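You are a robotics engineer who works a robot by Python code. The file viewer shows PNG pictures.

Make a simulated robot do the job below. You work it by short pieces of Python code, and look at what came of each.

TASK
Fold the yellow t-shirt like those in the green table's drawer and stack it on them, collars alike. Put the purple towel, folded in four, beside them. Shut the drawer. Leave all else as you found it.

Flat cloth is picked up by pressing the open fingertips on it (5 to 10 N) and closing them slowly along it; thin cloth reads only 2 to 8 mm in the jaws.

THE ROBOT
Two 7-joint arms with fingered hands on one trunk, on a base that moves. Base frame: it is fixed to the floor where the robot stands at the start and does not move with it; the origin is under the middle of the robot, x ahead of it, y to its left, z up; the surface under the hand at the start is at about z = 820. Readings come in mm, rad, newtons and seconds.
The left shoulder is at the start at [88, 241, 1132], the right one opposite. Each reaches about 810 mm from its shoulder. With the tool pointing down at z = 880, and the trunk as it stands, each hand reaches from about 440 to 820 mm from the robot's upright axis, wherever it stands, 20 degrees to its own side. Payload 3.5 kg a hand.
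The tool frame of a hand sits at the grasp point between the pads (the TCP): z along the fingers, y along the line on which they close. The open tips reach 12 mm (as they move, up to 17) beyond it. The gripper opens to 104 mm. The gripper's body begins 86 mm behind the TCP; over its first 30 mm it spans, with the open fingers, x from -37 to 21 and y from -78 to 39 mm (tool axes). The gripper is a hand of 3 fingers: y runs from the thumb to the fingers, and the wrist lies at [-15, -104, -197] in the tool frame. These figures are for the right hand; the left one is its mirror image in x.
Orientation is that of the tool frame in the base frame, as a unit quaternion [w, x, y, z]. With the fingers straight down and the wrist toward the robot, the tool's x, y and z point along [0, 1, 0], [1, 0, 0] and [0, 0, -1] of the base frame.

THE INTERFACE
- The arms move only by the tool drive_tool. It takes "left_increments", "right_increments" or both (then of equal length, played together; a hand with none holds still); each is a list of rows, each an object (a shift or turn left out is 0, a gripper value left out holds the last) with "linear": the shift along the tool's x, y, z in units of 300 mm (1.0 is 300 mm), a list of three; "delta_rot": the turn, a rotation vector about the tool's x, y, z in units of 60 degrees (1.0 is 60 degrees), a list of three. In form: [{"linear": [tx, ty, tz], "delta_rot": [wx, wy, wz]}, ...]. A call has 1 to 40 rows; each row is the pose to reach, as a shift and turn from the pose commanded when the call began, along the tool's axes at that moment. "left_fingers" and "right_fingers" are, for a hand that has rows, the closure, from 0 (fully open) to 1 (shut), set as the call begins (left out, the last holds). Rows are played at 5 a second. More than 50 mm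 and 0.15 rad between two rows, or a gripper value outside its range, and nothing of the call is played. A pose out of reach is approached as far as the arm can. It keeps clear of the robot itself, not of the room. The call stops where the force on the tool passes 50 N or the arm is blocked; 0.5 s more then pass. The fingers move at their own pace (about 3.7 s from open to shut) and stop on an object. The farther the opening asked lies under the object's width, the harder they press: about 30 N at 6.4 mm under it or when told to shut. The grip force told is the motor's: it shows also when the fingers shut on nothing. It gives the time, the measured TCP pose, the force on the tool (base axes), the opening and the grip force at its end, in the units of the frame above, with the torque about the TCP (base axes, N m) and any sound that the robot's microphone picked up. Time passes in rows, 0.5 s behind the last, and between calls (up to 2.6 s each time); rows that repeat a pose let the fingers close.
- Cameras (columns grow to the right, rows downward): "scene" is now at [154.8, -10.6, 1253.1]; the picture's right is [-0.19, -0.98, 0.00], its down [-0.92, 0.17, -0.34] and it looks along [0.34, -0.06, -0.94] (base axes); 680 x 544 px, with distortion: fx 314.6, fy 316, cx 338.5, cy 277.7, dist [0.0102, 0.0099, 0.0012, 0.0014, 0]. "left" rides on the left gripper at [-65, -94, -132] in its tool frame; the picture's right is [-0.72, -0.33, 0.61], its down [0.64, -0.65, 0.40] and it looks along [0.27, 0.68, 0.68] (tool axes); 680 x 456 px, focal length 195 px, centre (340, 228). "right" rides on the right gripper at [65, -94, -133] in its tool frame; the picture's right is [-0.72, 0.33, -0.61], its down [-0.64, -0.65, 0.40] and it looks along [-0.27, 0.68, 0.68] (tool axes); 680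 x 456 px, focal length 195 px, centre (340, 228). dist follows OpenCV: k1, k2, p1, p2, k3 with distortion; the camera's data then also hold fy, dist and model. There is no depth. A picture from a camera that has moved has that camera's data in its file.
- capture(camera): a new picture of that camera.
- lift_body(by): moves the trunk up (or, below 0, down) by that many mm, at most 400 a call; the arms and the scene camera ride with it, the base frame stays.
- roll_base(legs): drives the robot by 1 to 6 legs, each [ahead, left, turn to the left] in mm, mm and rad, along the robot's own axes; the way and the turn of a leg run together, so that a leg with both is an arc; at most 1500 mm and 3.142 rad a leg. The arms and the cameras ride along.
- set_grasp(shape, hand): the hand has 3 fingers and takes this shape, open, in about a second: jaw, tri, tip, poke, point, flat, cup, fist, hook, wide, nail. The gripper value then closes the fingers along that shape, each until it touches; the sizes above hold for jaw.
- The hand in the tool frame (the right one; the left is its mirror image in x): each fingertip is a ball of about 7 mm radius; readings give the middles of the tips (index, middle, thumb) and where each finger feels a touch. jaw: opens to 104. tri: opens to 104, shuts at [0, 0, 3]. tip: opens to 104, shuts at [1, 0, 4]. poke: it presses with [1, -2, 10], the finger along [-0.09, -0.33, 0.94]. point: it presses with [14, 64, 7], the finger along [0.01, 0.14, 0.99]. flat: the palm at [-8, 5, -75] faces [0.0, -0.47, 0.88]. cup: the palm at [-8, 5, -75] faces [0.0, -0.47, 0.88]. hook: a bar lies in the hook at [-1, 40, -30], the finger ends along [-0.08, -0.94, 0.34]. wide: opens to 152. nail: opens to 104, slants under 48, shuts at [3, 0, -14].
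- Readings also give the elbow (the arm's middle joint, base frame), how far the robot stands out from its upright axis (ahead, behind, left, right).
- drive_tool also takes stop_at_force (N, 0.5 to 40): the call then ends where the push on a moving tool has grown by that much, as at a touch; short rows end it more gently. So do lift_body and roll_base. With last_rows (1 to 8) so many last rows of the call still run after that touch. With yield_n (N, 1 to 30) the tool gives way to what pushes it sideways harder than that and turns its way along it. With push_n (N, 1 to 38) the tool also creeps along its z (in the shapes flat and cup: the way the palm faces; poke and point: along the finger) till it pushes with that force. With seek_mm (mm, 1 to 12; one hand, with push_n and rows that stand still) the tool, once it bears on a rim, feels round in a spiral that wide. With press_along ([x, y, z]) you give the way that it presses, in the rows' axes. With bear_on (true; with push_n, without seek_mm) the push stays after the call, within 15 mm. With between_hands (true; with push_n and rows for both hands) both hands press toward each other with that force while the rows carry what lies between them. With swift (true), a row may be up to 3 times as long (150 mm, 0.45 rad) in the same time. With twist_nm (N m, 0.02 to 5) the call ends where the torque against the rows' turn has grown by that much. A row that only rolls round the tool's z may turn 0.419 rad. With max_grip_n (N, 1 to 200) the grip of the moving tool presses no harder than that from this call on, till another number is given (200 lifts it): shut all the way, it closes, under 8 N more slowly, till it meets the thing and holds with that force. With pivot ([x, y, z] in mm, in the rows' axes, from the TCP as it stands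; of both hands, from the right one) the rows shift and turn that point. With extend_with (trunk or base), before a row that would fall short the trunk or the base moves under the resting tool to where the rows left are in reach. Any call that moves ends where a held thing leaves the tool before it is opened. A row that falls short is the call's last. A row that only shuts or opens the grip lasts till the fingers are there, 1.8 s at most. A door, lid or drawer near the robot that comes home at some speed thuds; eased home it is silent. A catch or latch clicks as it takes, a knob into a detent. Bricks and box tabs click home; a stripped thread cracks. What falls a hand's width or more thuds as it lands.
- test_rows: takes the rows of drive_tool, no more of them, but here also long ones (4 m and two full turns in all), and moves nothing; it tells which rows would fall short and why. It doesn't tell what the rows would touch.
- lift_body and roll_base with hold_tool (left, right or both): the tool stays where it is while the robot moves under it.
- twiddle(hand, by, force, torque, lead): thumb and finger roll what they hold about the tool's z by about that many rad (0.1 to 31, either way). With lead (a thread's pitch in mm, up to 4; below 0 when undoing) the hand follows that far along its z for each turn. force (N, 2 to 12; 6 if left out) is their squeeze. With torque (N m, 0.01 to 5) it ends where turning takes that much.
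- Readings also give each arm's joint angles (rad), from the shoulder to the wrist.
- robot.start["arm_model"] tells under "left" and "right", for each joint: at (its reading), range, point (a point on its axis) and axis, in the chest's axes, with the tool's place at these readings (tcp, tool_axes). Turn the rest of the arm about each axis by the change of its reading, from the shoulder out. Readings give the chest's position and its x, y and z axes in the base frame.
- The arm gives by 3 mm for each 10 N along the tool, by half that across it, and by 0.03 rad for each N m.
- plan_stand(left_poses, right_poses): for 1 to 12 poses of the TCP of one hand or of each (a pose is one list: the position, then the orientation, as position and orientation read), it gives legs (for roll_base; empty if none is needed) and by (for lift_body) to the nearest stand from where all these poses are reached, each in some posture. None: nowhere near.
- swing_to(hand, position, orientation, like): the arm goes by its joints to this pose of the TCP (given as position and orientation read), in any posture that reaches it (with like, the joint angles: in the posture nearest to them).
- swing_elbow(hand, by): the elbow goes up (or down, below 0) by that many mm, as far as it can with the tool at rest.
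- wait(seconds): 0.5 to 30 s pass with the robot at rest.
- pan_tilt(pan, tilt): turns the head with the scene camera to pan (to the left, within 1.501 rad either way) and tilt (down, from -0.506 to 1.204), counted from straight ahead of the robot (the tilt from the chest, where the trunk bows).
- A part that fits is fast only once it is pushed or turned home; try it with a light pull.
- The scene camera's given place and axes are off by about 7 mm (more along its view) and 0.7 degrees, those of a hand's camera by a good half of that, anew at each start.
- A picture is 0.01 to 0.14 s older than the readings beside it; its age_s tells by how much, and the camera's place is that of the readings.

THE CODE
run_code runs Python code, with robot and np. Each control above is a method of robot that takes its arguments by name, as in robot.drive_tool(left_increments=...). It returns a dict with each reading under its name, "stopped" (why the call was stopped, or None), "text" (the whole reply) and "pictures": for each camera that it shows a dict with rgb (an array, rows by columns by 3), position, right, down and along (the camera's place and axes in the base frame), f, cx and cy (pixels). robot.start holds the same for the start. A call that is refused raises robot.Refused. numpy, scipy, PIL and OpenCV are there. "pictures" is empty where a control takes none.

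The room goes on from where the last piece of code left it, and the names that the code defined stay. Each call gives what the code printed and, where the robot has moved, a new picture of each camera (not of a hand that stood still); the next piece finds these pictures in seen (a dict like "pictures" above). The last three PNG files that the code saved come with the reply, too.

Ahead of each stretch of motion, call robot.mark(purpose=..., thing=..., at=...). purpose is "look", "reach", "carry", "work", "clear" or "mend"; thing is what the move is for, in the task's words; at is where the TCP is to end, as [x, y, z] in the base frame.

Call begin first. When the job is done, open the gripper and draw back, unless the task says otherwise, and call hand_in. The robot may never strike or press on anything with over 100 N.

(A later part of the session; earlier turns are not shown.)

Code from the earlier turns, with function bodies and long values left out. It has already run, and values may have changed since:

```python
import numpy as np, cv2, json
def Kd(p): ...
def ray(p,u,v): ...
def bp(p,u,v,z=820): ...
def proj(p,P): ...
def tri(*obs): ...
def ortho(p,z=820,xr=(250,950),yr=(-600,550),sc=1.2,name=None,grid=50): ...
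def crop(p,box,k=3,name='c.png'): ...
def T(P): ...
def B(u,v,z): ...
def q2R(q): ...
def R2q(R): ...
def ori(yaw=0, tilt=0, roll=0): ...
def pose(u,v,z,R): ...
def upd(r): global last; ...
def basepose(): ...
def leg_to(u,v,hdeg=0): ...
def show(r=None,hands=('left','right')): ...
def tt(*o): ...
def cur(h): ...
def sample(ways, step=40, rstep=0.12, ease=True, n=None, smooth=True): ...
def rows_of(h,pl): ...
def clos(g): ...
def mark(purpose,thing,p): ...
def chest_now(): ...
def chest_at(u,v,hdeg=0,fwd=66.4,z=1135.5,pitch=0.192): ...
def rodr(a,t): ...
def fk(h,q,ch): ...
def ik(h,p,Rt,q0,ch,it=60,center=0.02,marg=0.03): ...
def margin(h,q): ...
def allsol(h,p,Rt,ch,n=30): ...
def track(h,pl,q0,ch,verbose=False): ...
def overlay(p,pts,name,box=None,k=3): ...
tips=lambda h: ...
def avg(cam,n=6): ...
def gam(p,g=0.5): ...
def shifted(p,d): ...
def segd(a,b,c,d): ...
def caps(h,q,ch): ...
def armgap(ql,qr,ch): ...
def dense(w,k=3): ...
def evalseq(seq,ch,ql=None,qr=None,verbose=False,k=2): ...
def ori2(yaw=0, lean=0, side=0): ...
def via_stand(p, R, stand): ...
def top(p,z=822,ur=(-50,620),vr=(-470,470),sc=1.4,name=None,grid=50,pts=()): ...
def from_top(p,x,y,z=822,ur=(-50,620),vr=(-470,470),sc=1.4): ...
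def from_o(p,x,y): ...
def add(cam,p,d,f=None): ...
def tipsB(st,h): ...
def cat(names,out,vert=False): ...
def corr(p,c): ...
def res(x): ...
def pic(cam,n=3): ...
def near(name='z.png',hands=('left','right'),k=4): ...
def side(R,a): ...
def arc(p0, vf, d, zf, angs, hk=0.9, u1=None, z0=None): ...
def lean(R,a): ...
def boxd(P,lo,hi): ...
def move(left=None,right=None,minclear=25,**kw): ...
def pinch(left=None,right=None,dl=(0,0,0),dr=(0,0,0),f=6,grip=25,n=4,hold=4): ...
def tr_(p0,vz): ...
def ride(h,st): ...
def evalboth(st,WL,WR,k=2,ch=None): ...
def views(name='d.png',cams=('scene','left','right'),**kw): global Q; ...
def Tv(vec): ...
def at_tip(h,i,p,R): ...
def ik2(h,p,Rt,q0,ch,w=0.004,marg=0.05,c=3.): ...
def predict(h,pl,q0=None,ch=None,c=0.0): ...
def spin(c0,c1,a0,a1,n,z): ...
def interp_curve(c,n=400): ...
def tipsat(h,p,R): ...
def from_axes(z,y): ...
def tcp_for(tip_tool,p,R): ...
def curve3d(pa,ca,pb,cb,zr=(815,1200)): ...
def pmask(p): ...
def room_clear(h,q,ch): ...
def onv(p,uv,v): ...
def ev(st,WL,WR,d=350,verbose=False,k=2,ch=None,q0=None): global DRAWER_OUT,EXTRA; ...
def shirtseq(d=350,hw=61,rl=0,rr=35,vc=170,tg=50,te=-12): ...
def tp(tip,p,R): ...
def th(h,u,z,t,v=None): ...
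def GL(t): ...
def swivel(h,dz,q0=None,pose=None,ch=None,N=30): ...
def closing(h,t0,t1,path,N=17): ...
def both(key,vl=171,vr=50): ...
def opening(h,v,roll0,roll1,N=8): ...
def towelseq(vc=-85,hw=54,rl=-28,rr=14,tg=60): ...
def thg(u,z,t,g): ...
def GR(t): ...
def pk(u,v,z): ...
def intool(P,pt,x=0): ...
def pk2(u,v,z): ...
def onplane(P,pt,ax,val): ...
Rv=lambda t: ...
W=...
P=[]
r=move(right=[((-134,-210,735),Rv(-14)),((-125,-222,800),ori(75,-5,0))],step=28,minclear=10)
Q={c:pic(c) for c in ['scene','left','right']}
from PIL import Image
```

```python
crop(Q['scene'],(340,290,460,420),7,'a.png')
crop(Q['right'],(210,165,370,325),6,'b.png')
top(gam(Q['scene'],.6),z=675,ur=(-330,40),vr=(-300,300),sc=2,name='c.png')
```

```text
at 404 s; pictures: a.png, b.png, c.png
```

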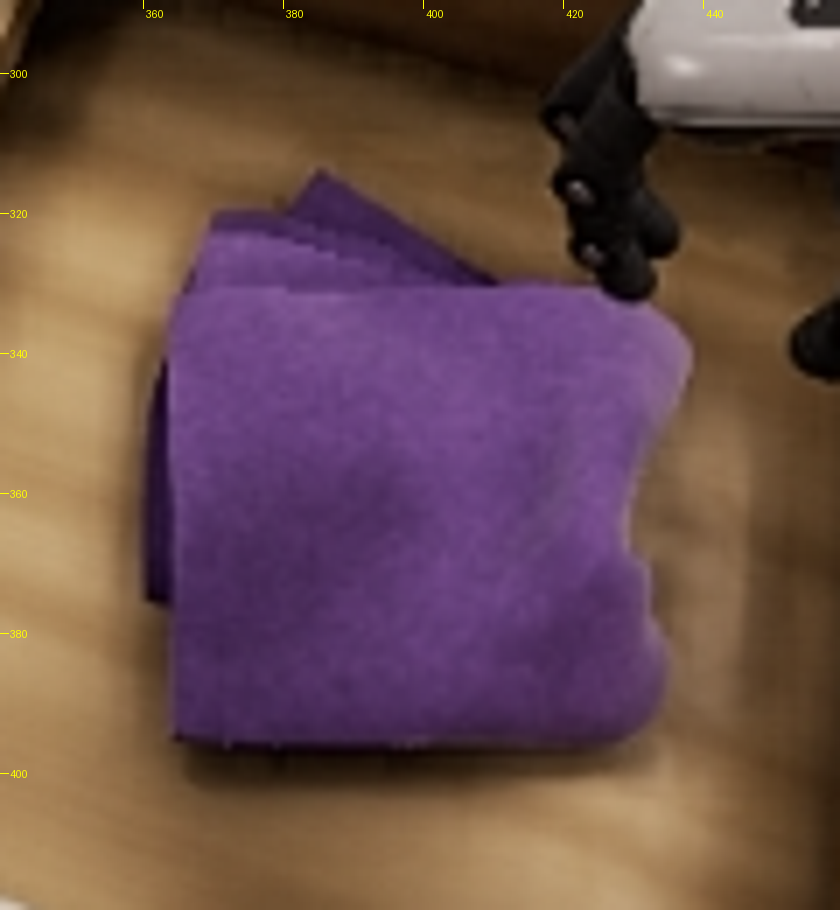

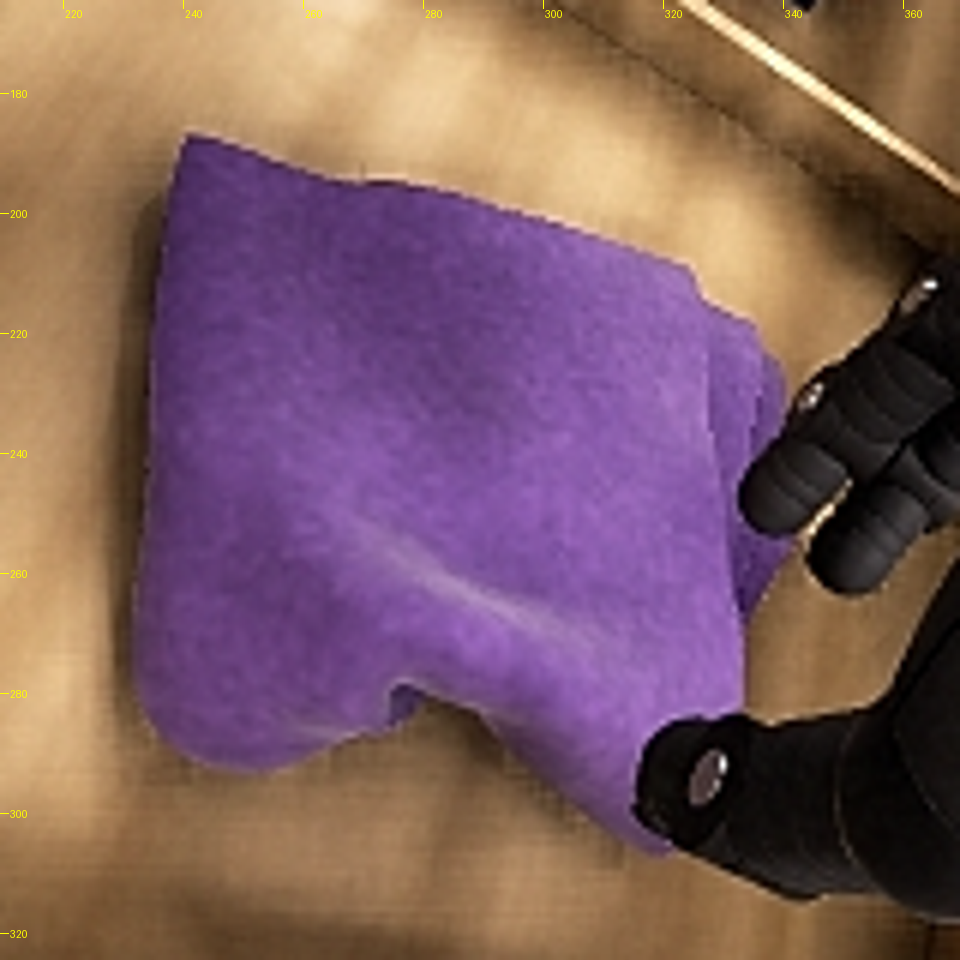

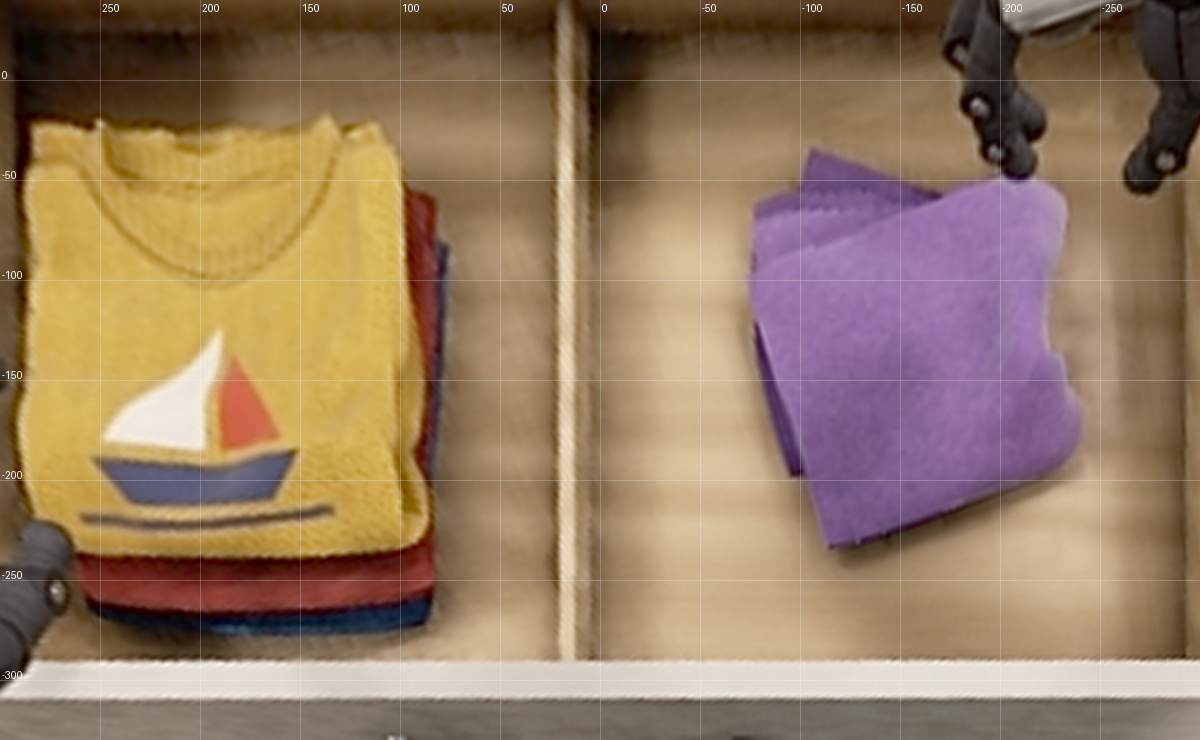

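```python
S,Rr,Lf=Q['scene'],Q['right'],Q['left']
for n,a,b in [('L1',(365.9,331.4),(324.8,209.2)),('L2',(369.1,322.8),(334.8,218.2)),('L3',(370.2,319.8),(339.5,225.3)),('NL',(364.1,394.9),(240.8,187.0))]:
    print(n); print(tt((S,*a),(Rr,*b)))
crop(Lf,(540,120,680,260),6,'a.png')
for g in (30,40,50): print(g,clos(g))
print(tipsat('right',*cur('right')))
for yaw in (10,20,35):
  for tilt in (0,10):
    print(yaw,tilt); move(right=[((-122,-130,745),ori(yaw,tilt)),((-120,-108,690),ori(yaw,tilt))],test=True)
```

```text
L1
[-101.5  -77.7  682.6] [1.2, 1.2]
[-101.5  -77.7  682.6]
L2
[-72.7 -77.2 674. ] [1.9, 1.9]
[-72.7 -77.2 674. ]
L3
[-51.8 -75.2 657.8] [0.8, 0.8]
[-51.8 -75.2 657.8]
NL
[-233.8 -113.8  675.1] [0.0, 0.0]
[-233.8 -113.8  675.1]
30 0.7115384615384616
40 0.6153846153846154
50 0.5192307692307692
[array([-125.4, -197.6,  795.2]), array([-108. , -202.3,  794.6]), array([-132.6, -246.8,  798.9])]
10 0
  predict right clear 78 cam/front err 0 q [1.11, 0.41, -1.57, 1.65, 0.28, -1.36, 1.61] elbow [-223.4 -412.   957.6]
TEST 12 rows: every row is in reach
right fingertips at the last pose, as now bent (base frame): [[187.0, -85.0, 686.0], [184.0, -102.0, 686.0], [138.0, -80.0, 686.0]]
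10 10
  predict right clear 43 fore/front err 0 q [0.98, 0.4, -1.53, 1.69, -0.01, -1.41, 1.65] elbow [-244.6 -418.8  931.6]
TEST 13 rows: every row is in reach
right fingertips at the last pose, as now bent (base frame): [[188.0, -85.0, 690.0], [184.0, -102.0, 690.0], [139.0, -80.0, 682.0]]
20 0
  predict right clear 71 cam/front err 0 q [1.1, 0.46, -1.56, 1.68, 0.29, -1.23, 1.46] elbow [-222.5 -427.9  960.6]
TEST 11 rows: every row is in reach
right fingertips at the last pose, as now bent (base frame): [[187.0, -81.0, 686.0], [186.0, -98.0, 686.0], [138.0, -84.0, 686.0]]
20 10
  predict right clear 47 cam/front err 0 q [0.98, 0.48, -1.51, 1.73, -0.01, -1.25, 1.52] elbow [-243.9 -440.3  935.4]
TEST 11 rows: every row is in reach
right fingertips at the last pose, as now bent (base frame): [[187.0, -81.0, 690.0], [187.0, -98.0, 690.0], [139.0, -84.0, 682.0]]
35 0
  predict right clear 67 cam/front err 0 q [1.12, 0.53, -1.56, 1.69, 0.35, -1.02, 1.21] elbow [-220.4 -447.4  967.8]
TEST 9 rows: every row is in reach
right fingertips at the last pose, as now bent (base frame): [[184.0, -75.0, 686.0], [188.0, -91.0, 686.0], [138.0, -91.0, 686.0]]
35 10
  predict right clear 45 fore/sideR err 0 q [0.97, 0.57, -1.48, 1.75, 0.04, -0.99, 1.29] elbow [-244.1 -467.5  942.6]
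TEST 9 rows: every row is in reach
right fingertips at the last pose, as now bent (base frame): [[185.0, -75.0, 690.0], [189.0, -91.0, 690.0], [139.0, -91.0, 682.0]]
at 404 s; pictures: scene, a.png
```

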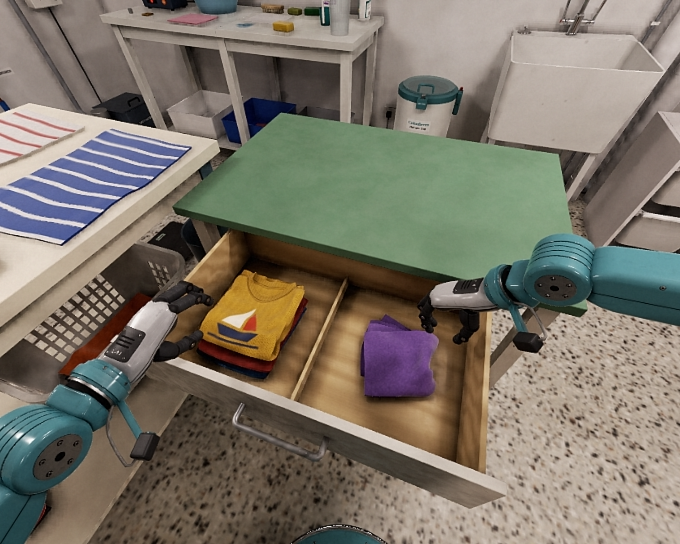

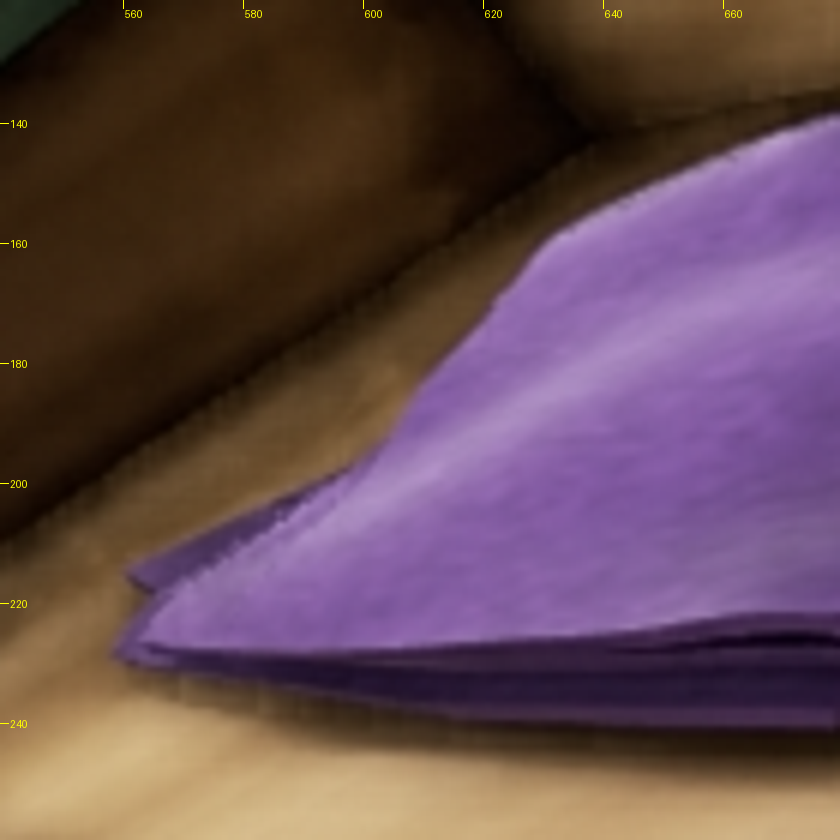

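```python
Rt=ori(20,0)
mark('mend','purple towel',(-128,-112,704))
r=move(right=[((-127,-140,755),ori(35,0)),((-128,-112,706),Rt)],rf=clos(44))
print(tipsat('right',*cur('right')))
Q={c:pic(c) for c in ['scene','left','right']}
crop(Q['right'],(220,130,460,330),4,'a.png')
crop(Q['scene'],(320,270,460,420),6,'b.png')
crop(Q['left'],(540,120,680,260),6,'c.png')
```

```text
t 406.9 stopped None base [-636.7 -205.4   19.6] chest [-283.0, 10.1, 1135.8] trunk [-231.0, 523.0]
  right T [-127.8 -111.1  705.8] F [-0.6 -0.   0.4] gap 43.4 grip 0.1 elbow [-215.4 -433.5  970. ] q [1.15, 0.49, -1.59, 1.76, 0.31, -1.28, 1.49]
  extra {"right joints allow a turn about the tool's z of": [2.269, -1.047]}
[array([-102.1,  -95.5,  703.4]), array([ -96.1, -110.9,  701.6]), array([-155.9, -121.7,  702.7])]
at 407 s; pictures: scene, right, a.png, b.png, c.png
```

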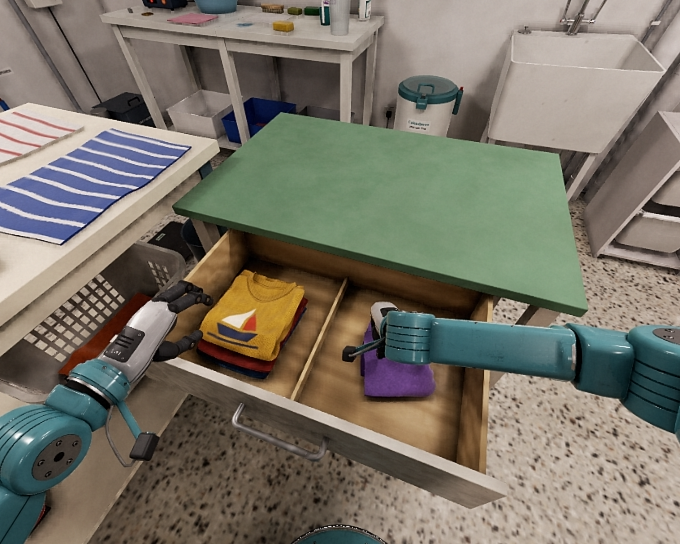

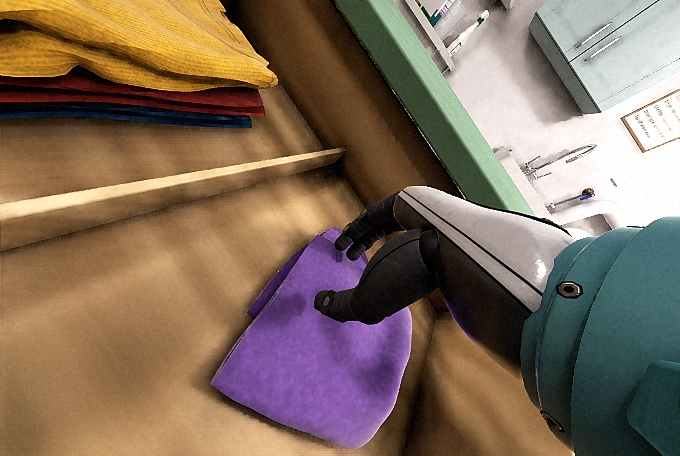

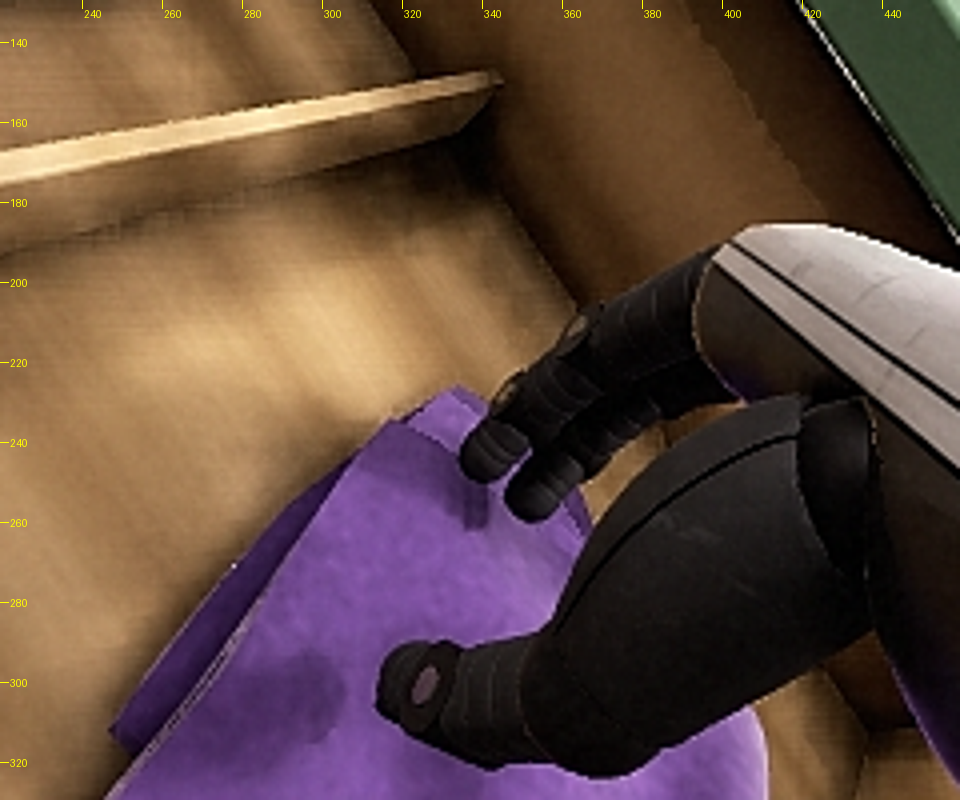

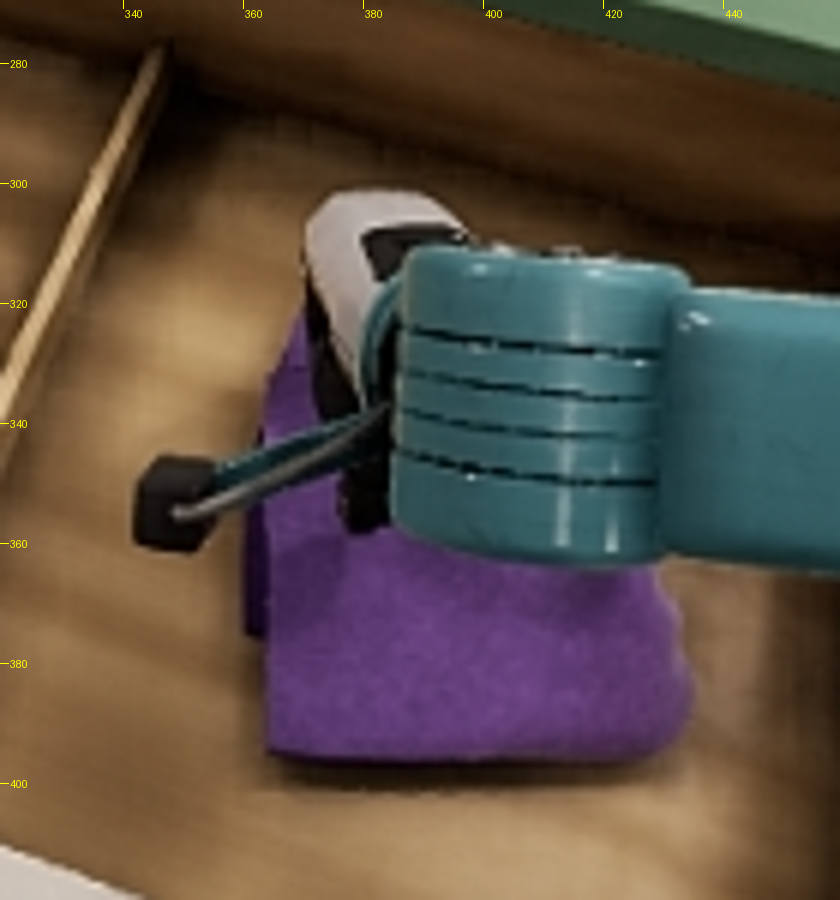

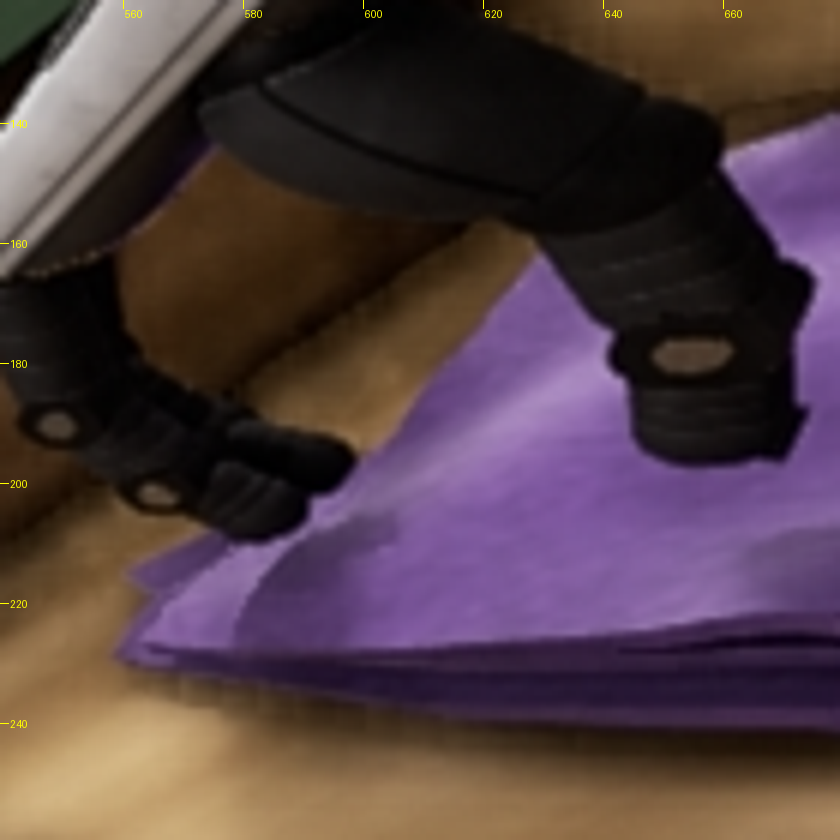

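```python
print(tt((S,365.9,331.4),(Q['right'],220+393/4-.5,130+420/4-.5)))
mark('mend','purple towel',(-128,-112,690))
r=move(right=[((-130,-112,686),Rt)],n=3,ease=False,stop_at_force=3)
Q={c:pic(c) for c in ['scene','left','right']}
crop(Q['right'],(220,130,460,330),4,'a.png')
crop(Q['left'],(540,120,680,260),6,'c.png')
```

```text
[-90.5 -75.8 666.5] [0.4, 0.4]
[-90.5 -75.8 666.5]
t 408.2 stopped None base [-636.7 -205.4   19.6] chest [-283.1, 10.1, 1135.9] trunk [-231.0, 523.0]
  right T [-129.3 -112.2  686.6] F [-0.4  0.1  2. ] gap 43.4 grip 0.0 elbow [-221.5 -431.6  961. ] q [1.11, 0.48, -1.6, 1.71, 0.27, -1.24, 1.5]
  extra {"right joints allow a turn about the tool's z of": [2.094, -1.047]}
at 408 s; pictures: scene, right, a.png, c.png
```

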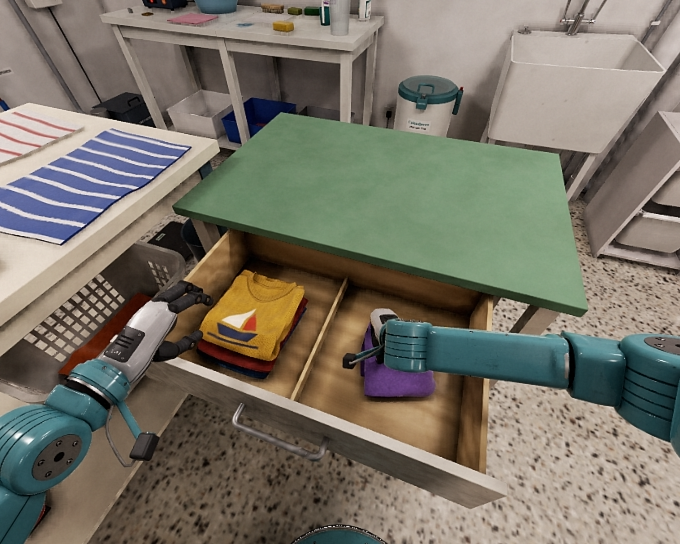

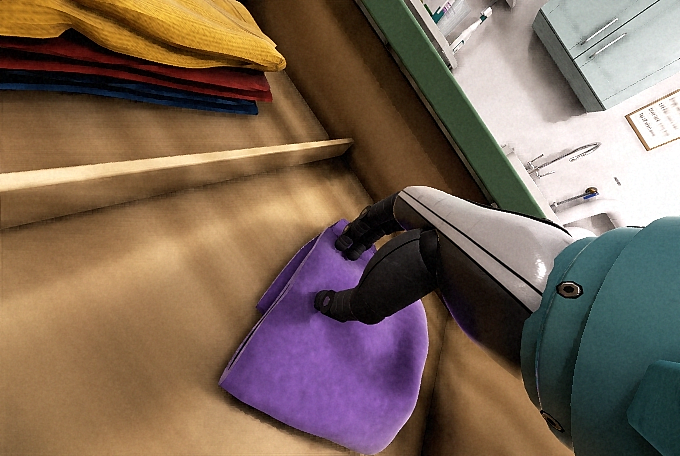

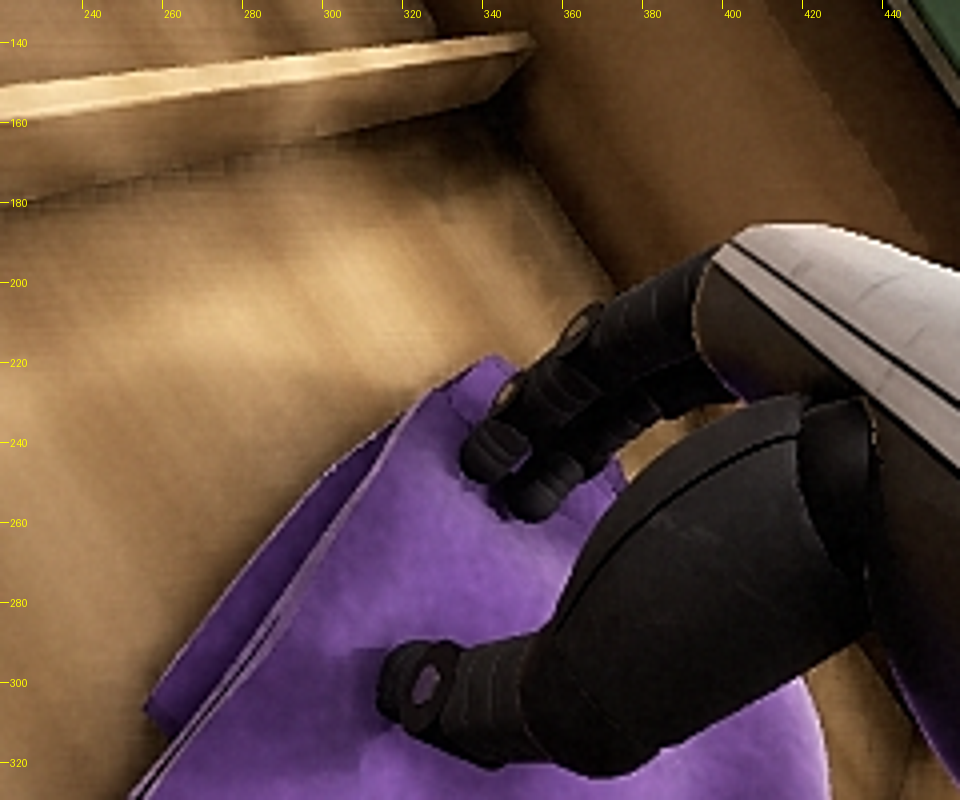

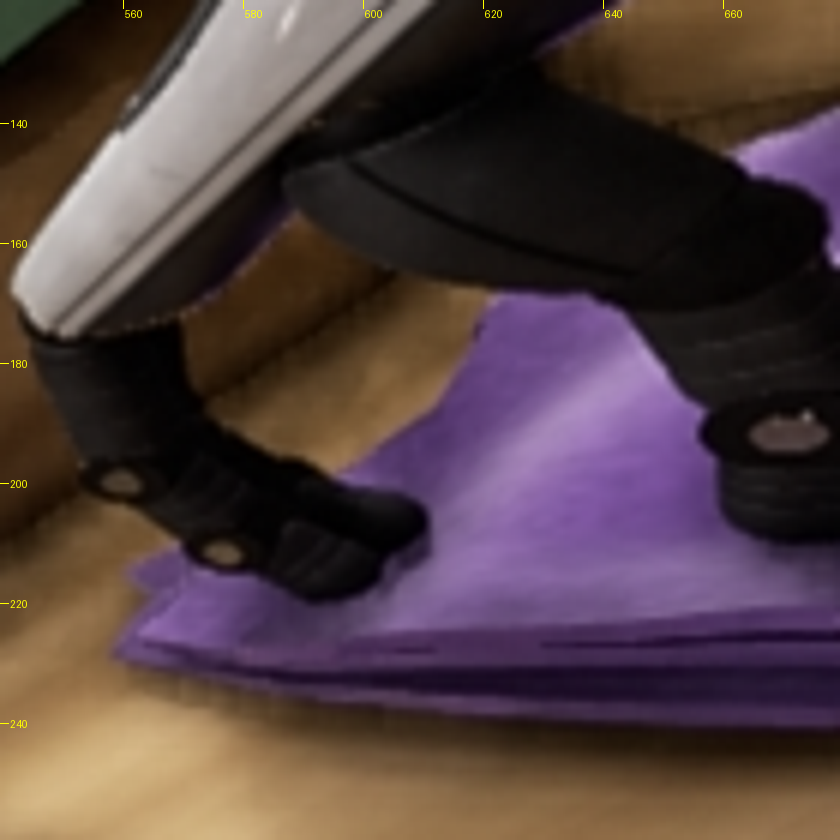

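```python
r=move(right=[(None,None)],n=1,hold=9,push_n=4,max_grip_n=20,rf=1)
print(r['text'][-600:])
Q={c:pic(c) for c in ['scene','left','right']}
crop(Q['right'],(220,150,460,350),4,'a.png')
crop(Q['left'],(540,120,680,260),6,'c.png')
```

```text
t 412.6 stopped None base [-636.7 -205.4   19.6] chest [-283.2, 10.2, 1135.8] trunk [-231.0, 523.0]
  right T [-129.3 -111.7  686.1] F [-0.8  0.7  3.9] gap 0.0 grip 19.7 elbow [-221.3 -429.4  961. ] q [1.11, 0.47, -1.6, 1.7, 0.28, -1.24, 1.49]
  extra {'left_mean force': [-1.43, 2.55, 1.51], 'right_mean force': [-0.15, 0.51, 4.02], "right joints allow a turn about the tool's z of": [2.094, -1.047]}
inger_gap: 0.0
right_gripper_force: 19.7
right_shape: jaw
right_fingertips: [[5.9, 1.5, 4.1], [-10.7, 3.1, 3.6], [-1.1, -14.9, 2.8]]
right_joint angles: [1.114, 0.468, -1.597, 1.703, 0.283, -1.243, 1.492]
right_elbow: [-50.0, -348.0, 961.0]
right joints allow a turn about the tool's z of: [2.094, -1.047]
trunk travel left (down, up): [-231.0, 523.0]
robot x, y, heading: [-354.7, 12.4, -0.033]
stands out: [550.0, 240.0, 450.0, 410.0]
chest position: [-283.2, 10.2, 1135.8]
chest axes: [[0.9812, -0.031, -0.1903], [0.0315, 0.9995, -0.0001], [0.1902, -0.006, 0.9817]]
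head pan, tilt: [-0.002, 0.848]
at 413 s; pictures: scene, right, a.png, c.png
```

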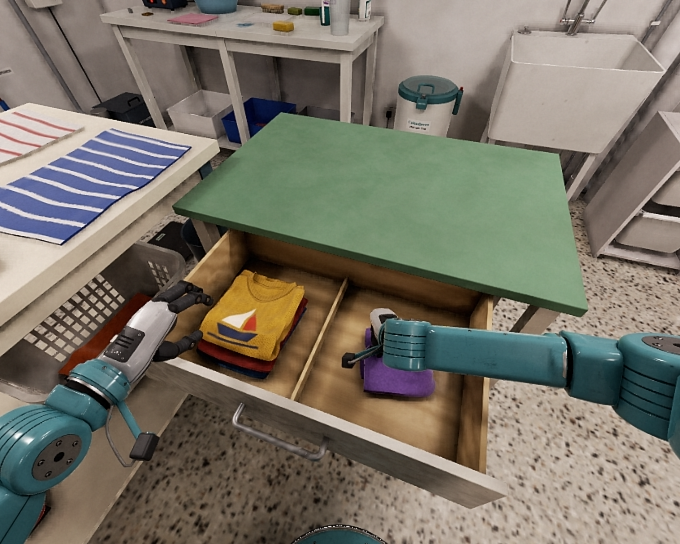

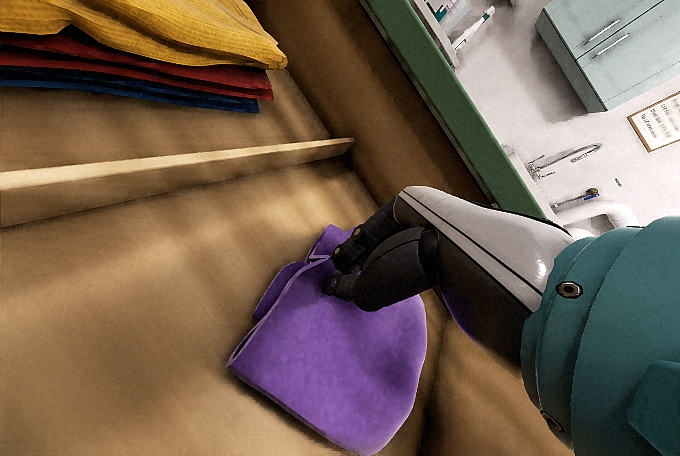

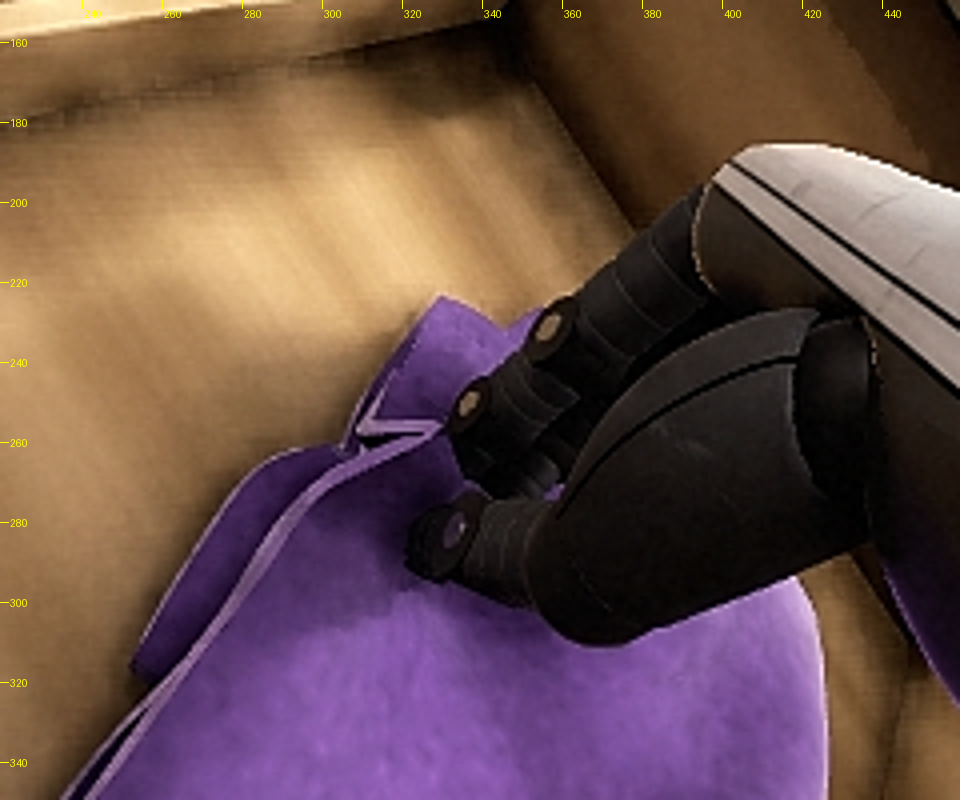

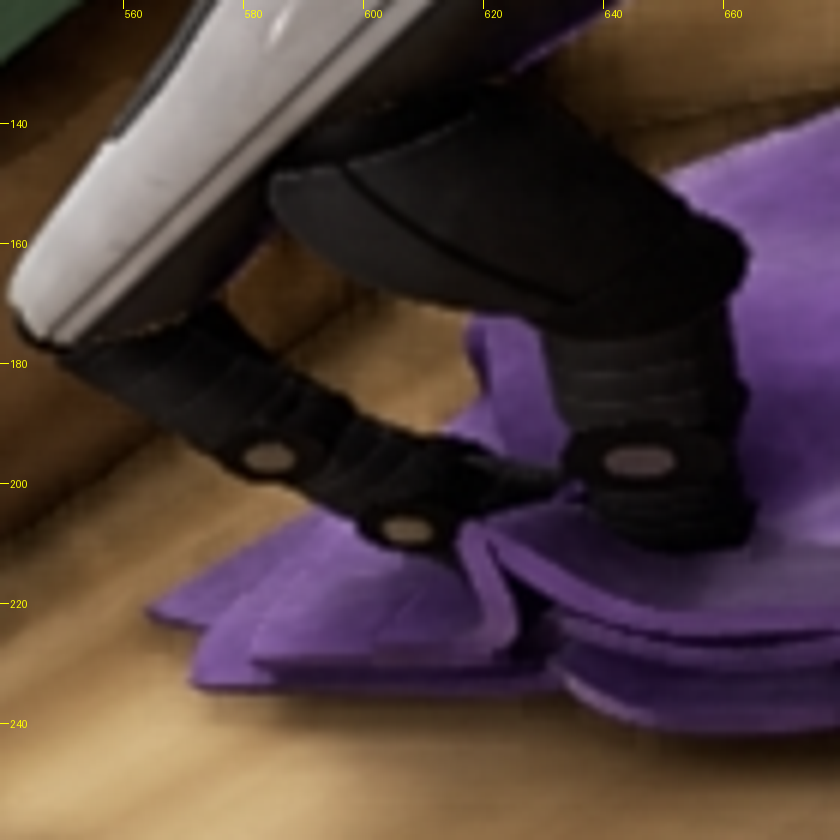

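```python
mark('mend','purple towel',(-122,-112,712))
r=move(right=[((-122,-111,712),Rt)],n=4,ease=False)
Q={c:pic(c) for c in ['scene','left','right']}
crop(Q['right'],(220,170,460,370),4,'a.png')
crop(Q['scene'],(320,270,460,420),6,'b.png')
crop(Q['left'],(540,120,680,260),6,'c.png')
```

```text
t 413.8 stopped None base [-636.7 -205.4   19.6] chest [-283.0, 10.1, 1135.8] trunk [-231.0, 523.0]
  right T [-122.2 -112.3  710.5] F [-0.4  0.5 -0.3] gap 0.0 grip 19.8 elbow [-216.  -434.8  971. ] q [1.15, 0.49, -1.56, 1.75, 0.33, -1.28, 1.47]
  extra {"right joints allow a turn about the tool's z of": [2.269, -1.047]}
at 414 s; pictures: scene, right, a.png, b.png, c.png
```

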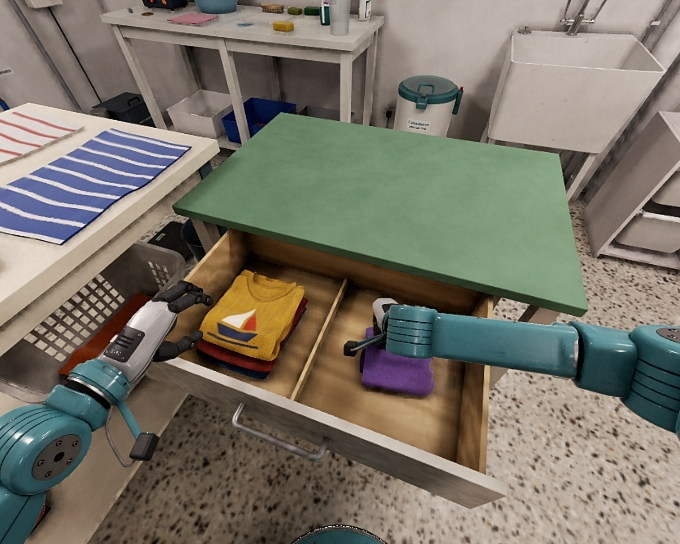

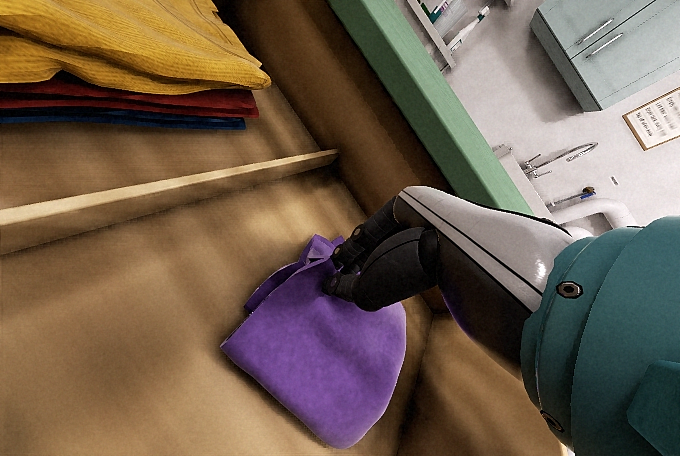

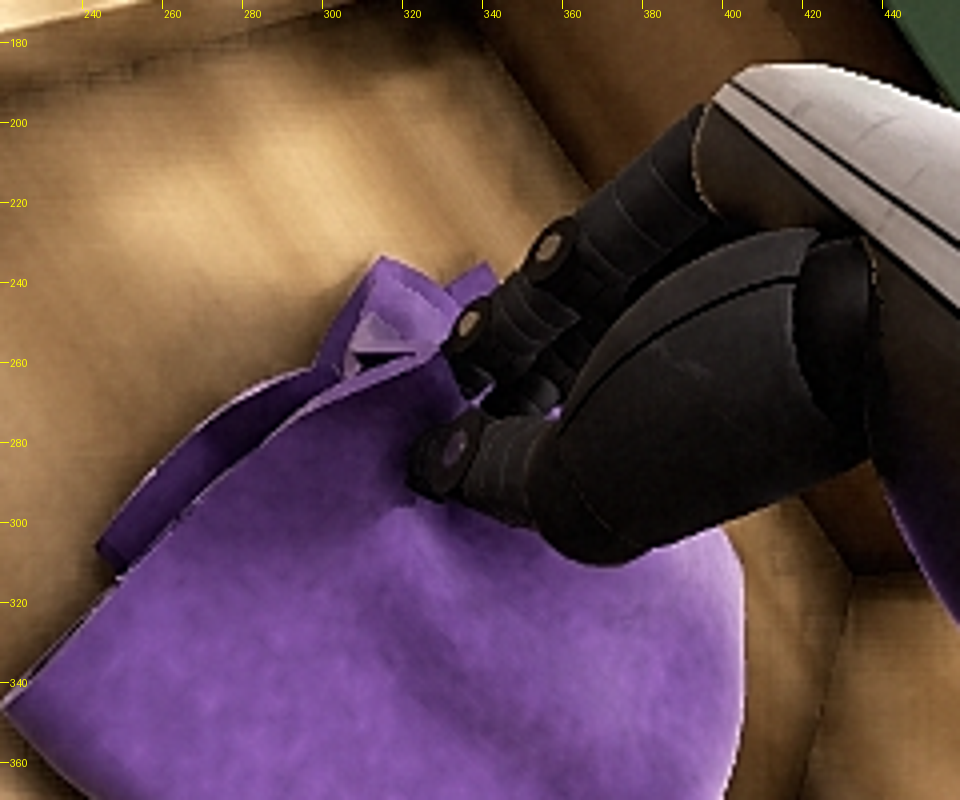

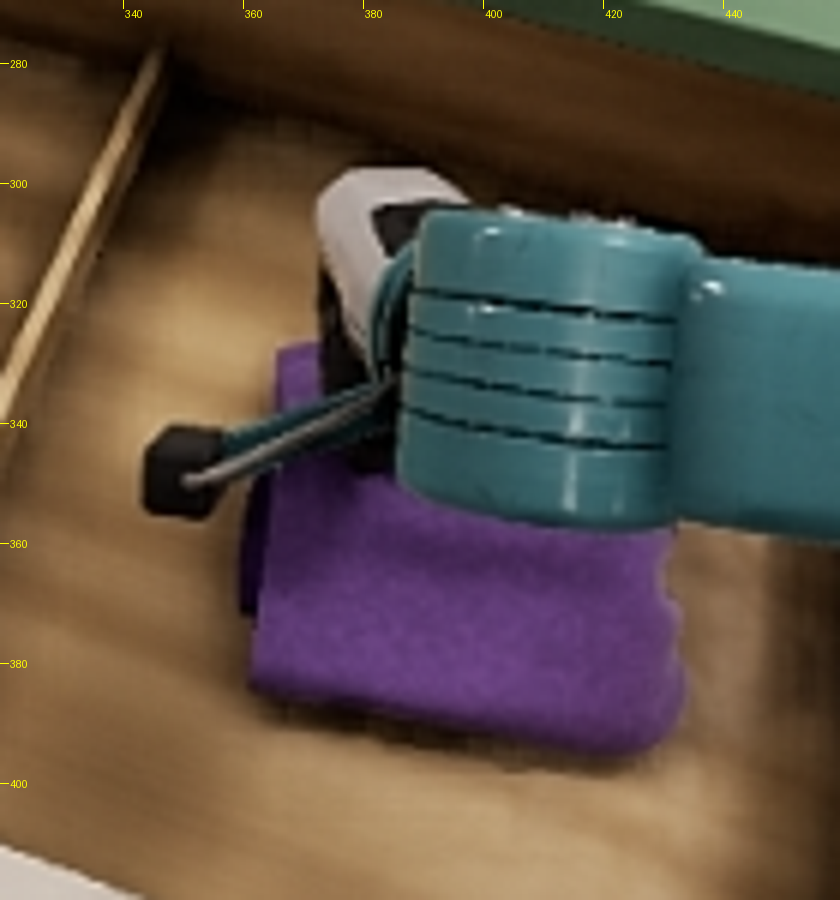

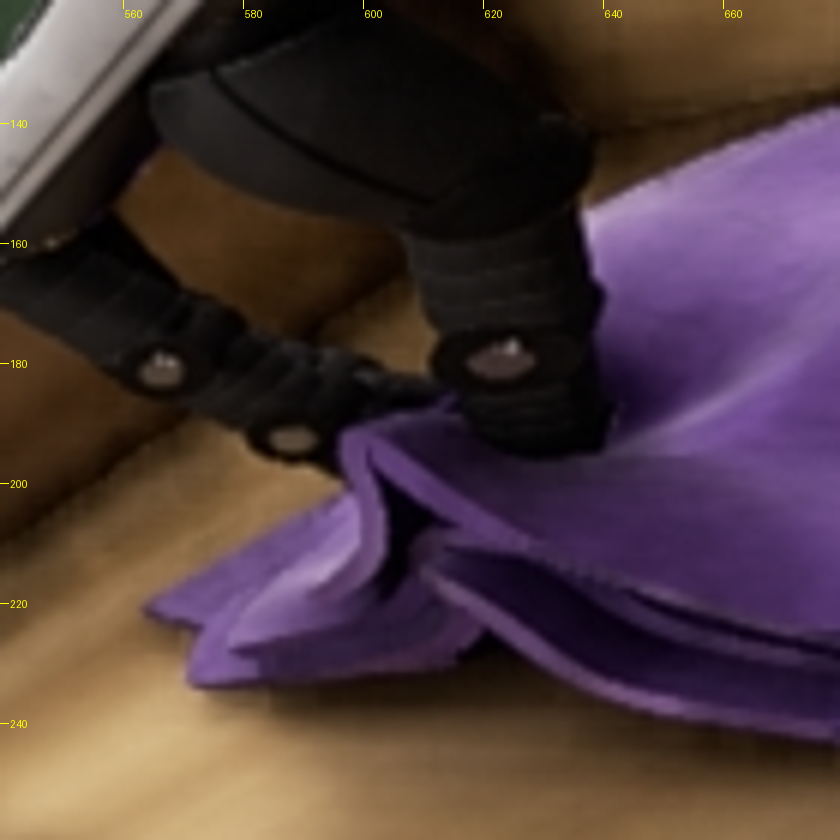

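```python
mark('mend','purple towel',(-97,-116,714))
r=move(right=[((-97,-116,714),ori(14,0))],n=5,ease=False)
Q={c:pic(c) for c in ['scene','left','right']}
crop(Q['right'],(200,190,440,390),4,'a.png')
crop(Q['scene'],(320,270,460,420),6,'b.png')
crop(Q['left'],(530,130,680,260),7,'c.png')
```

```text
t 415.3 stopped None base [-636.7 -205.4   19.6] chest [-283.0, 10.1, 1135.8] trunk [-231.0, 523.0]
  right T [ -97.  -115.6  714.3] F [-0.8  0.7 -0.2] gap 0.0 grip 19.8 elbow [-214.1 -428.7  972. ] q [1.15, 0.48, -1.52, 1.69, 0.35, -1.3, 1.49]
  extra {"right joints allow a turn about the tool's z of": [1.92, -1.047]}
at 415 s; pictures: scene, right, a.png, b.png, c.png
```

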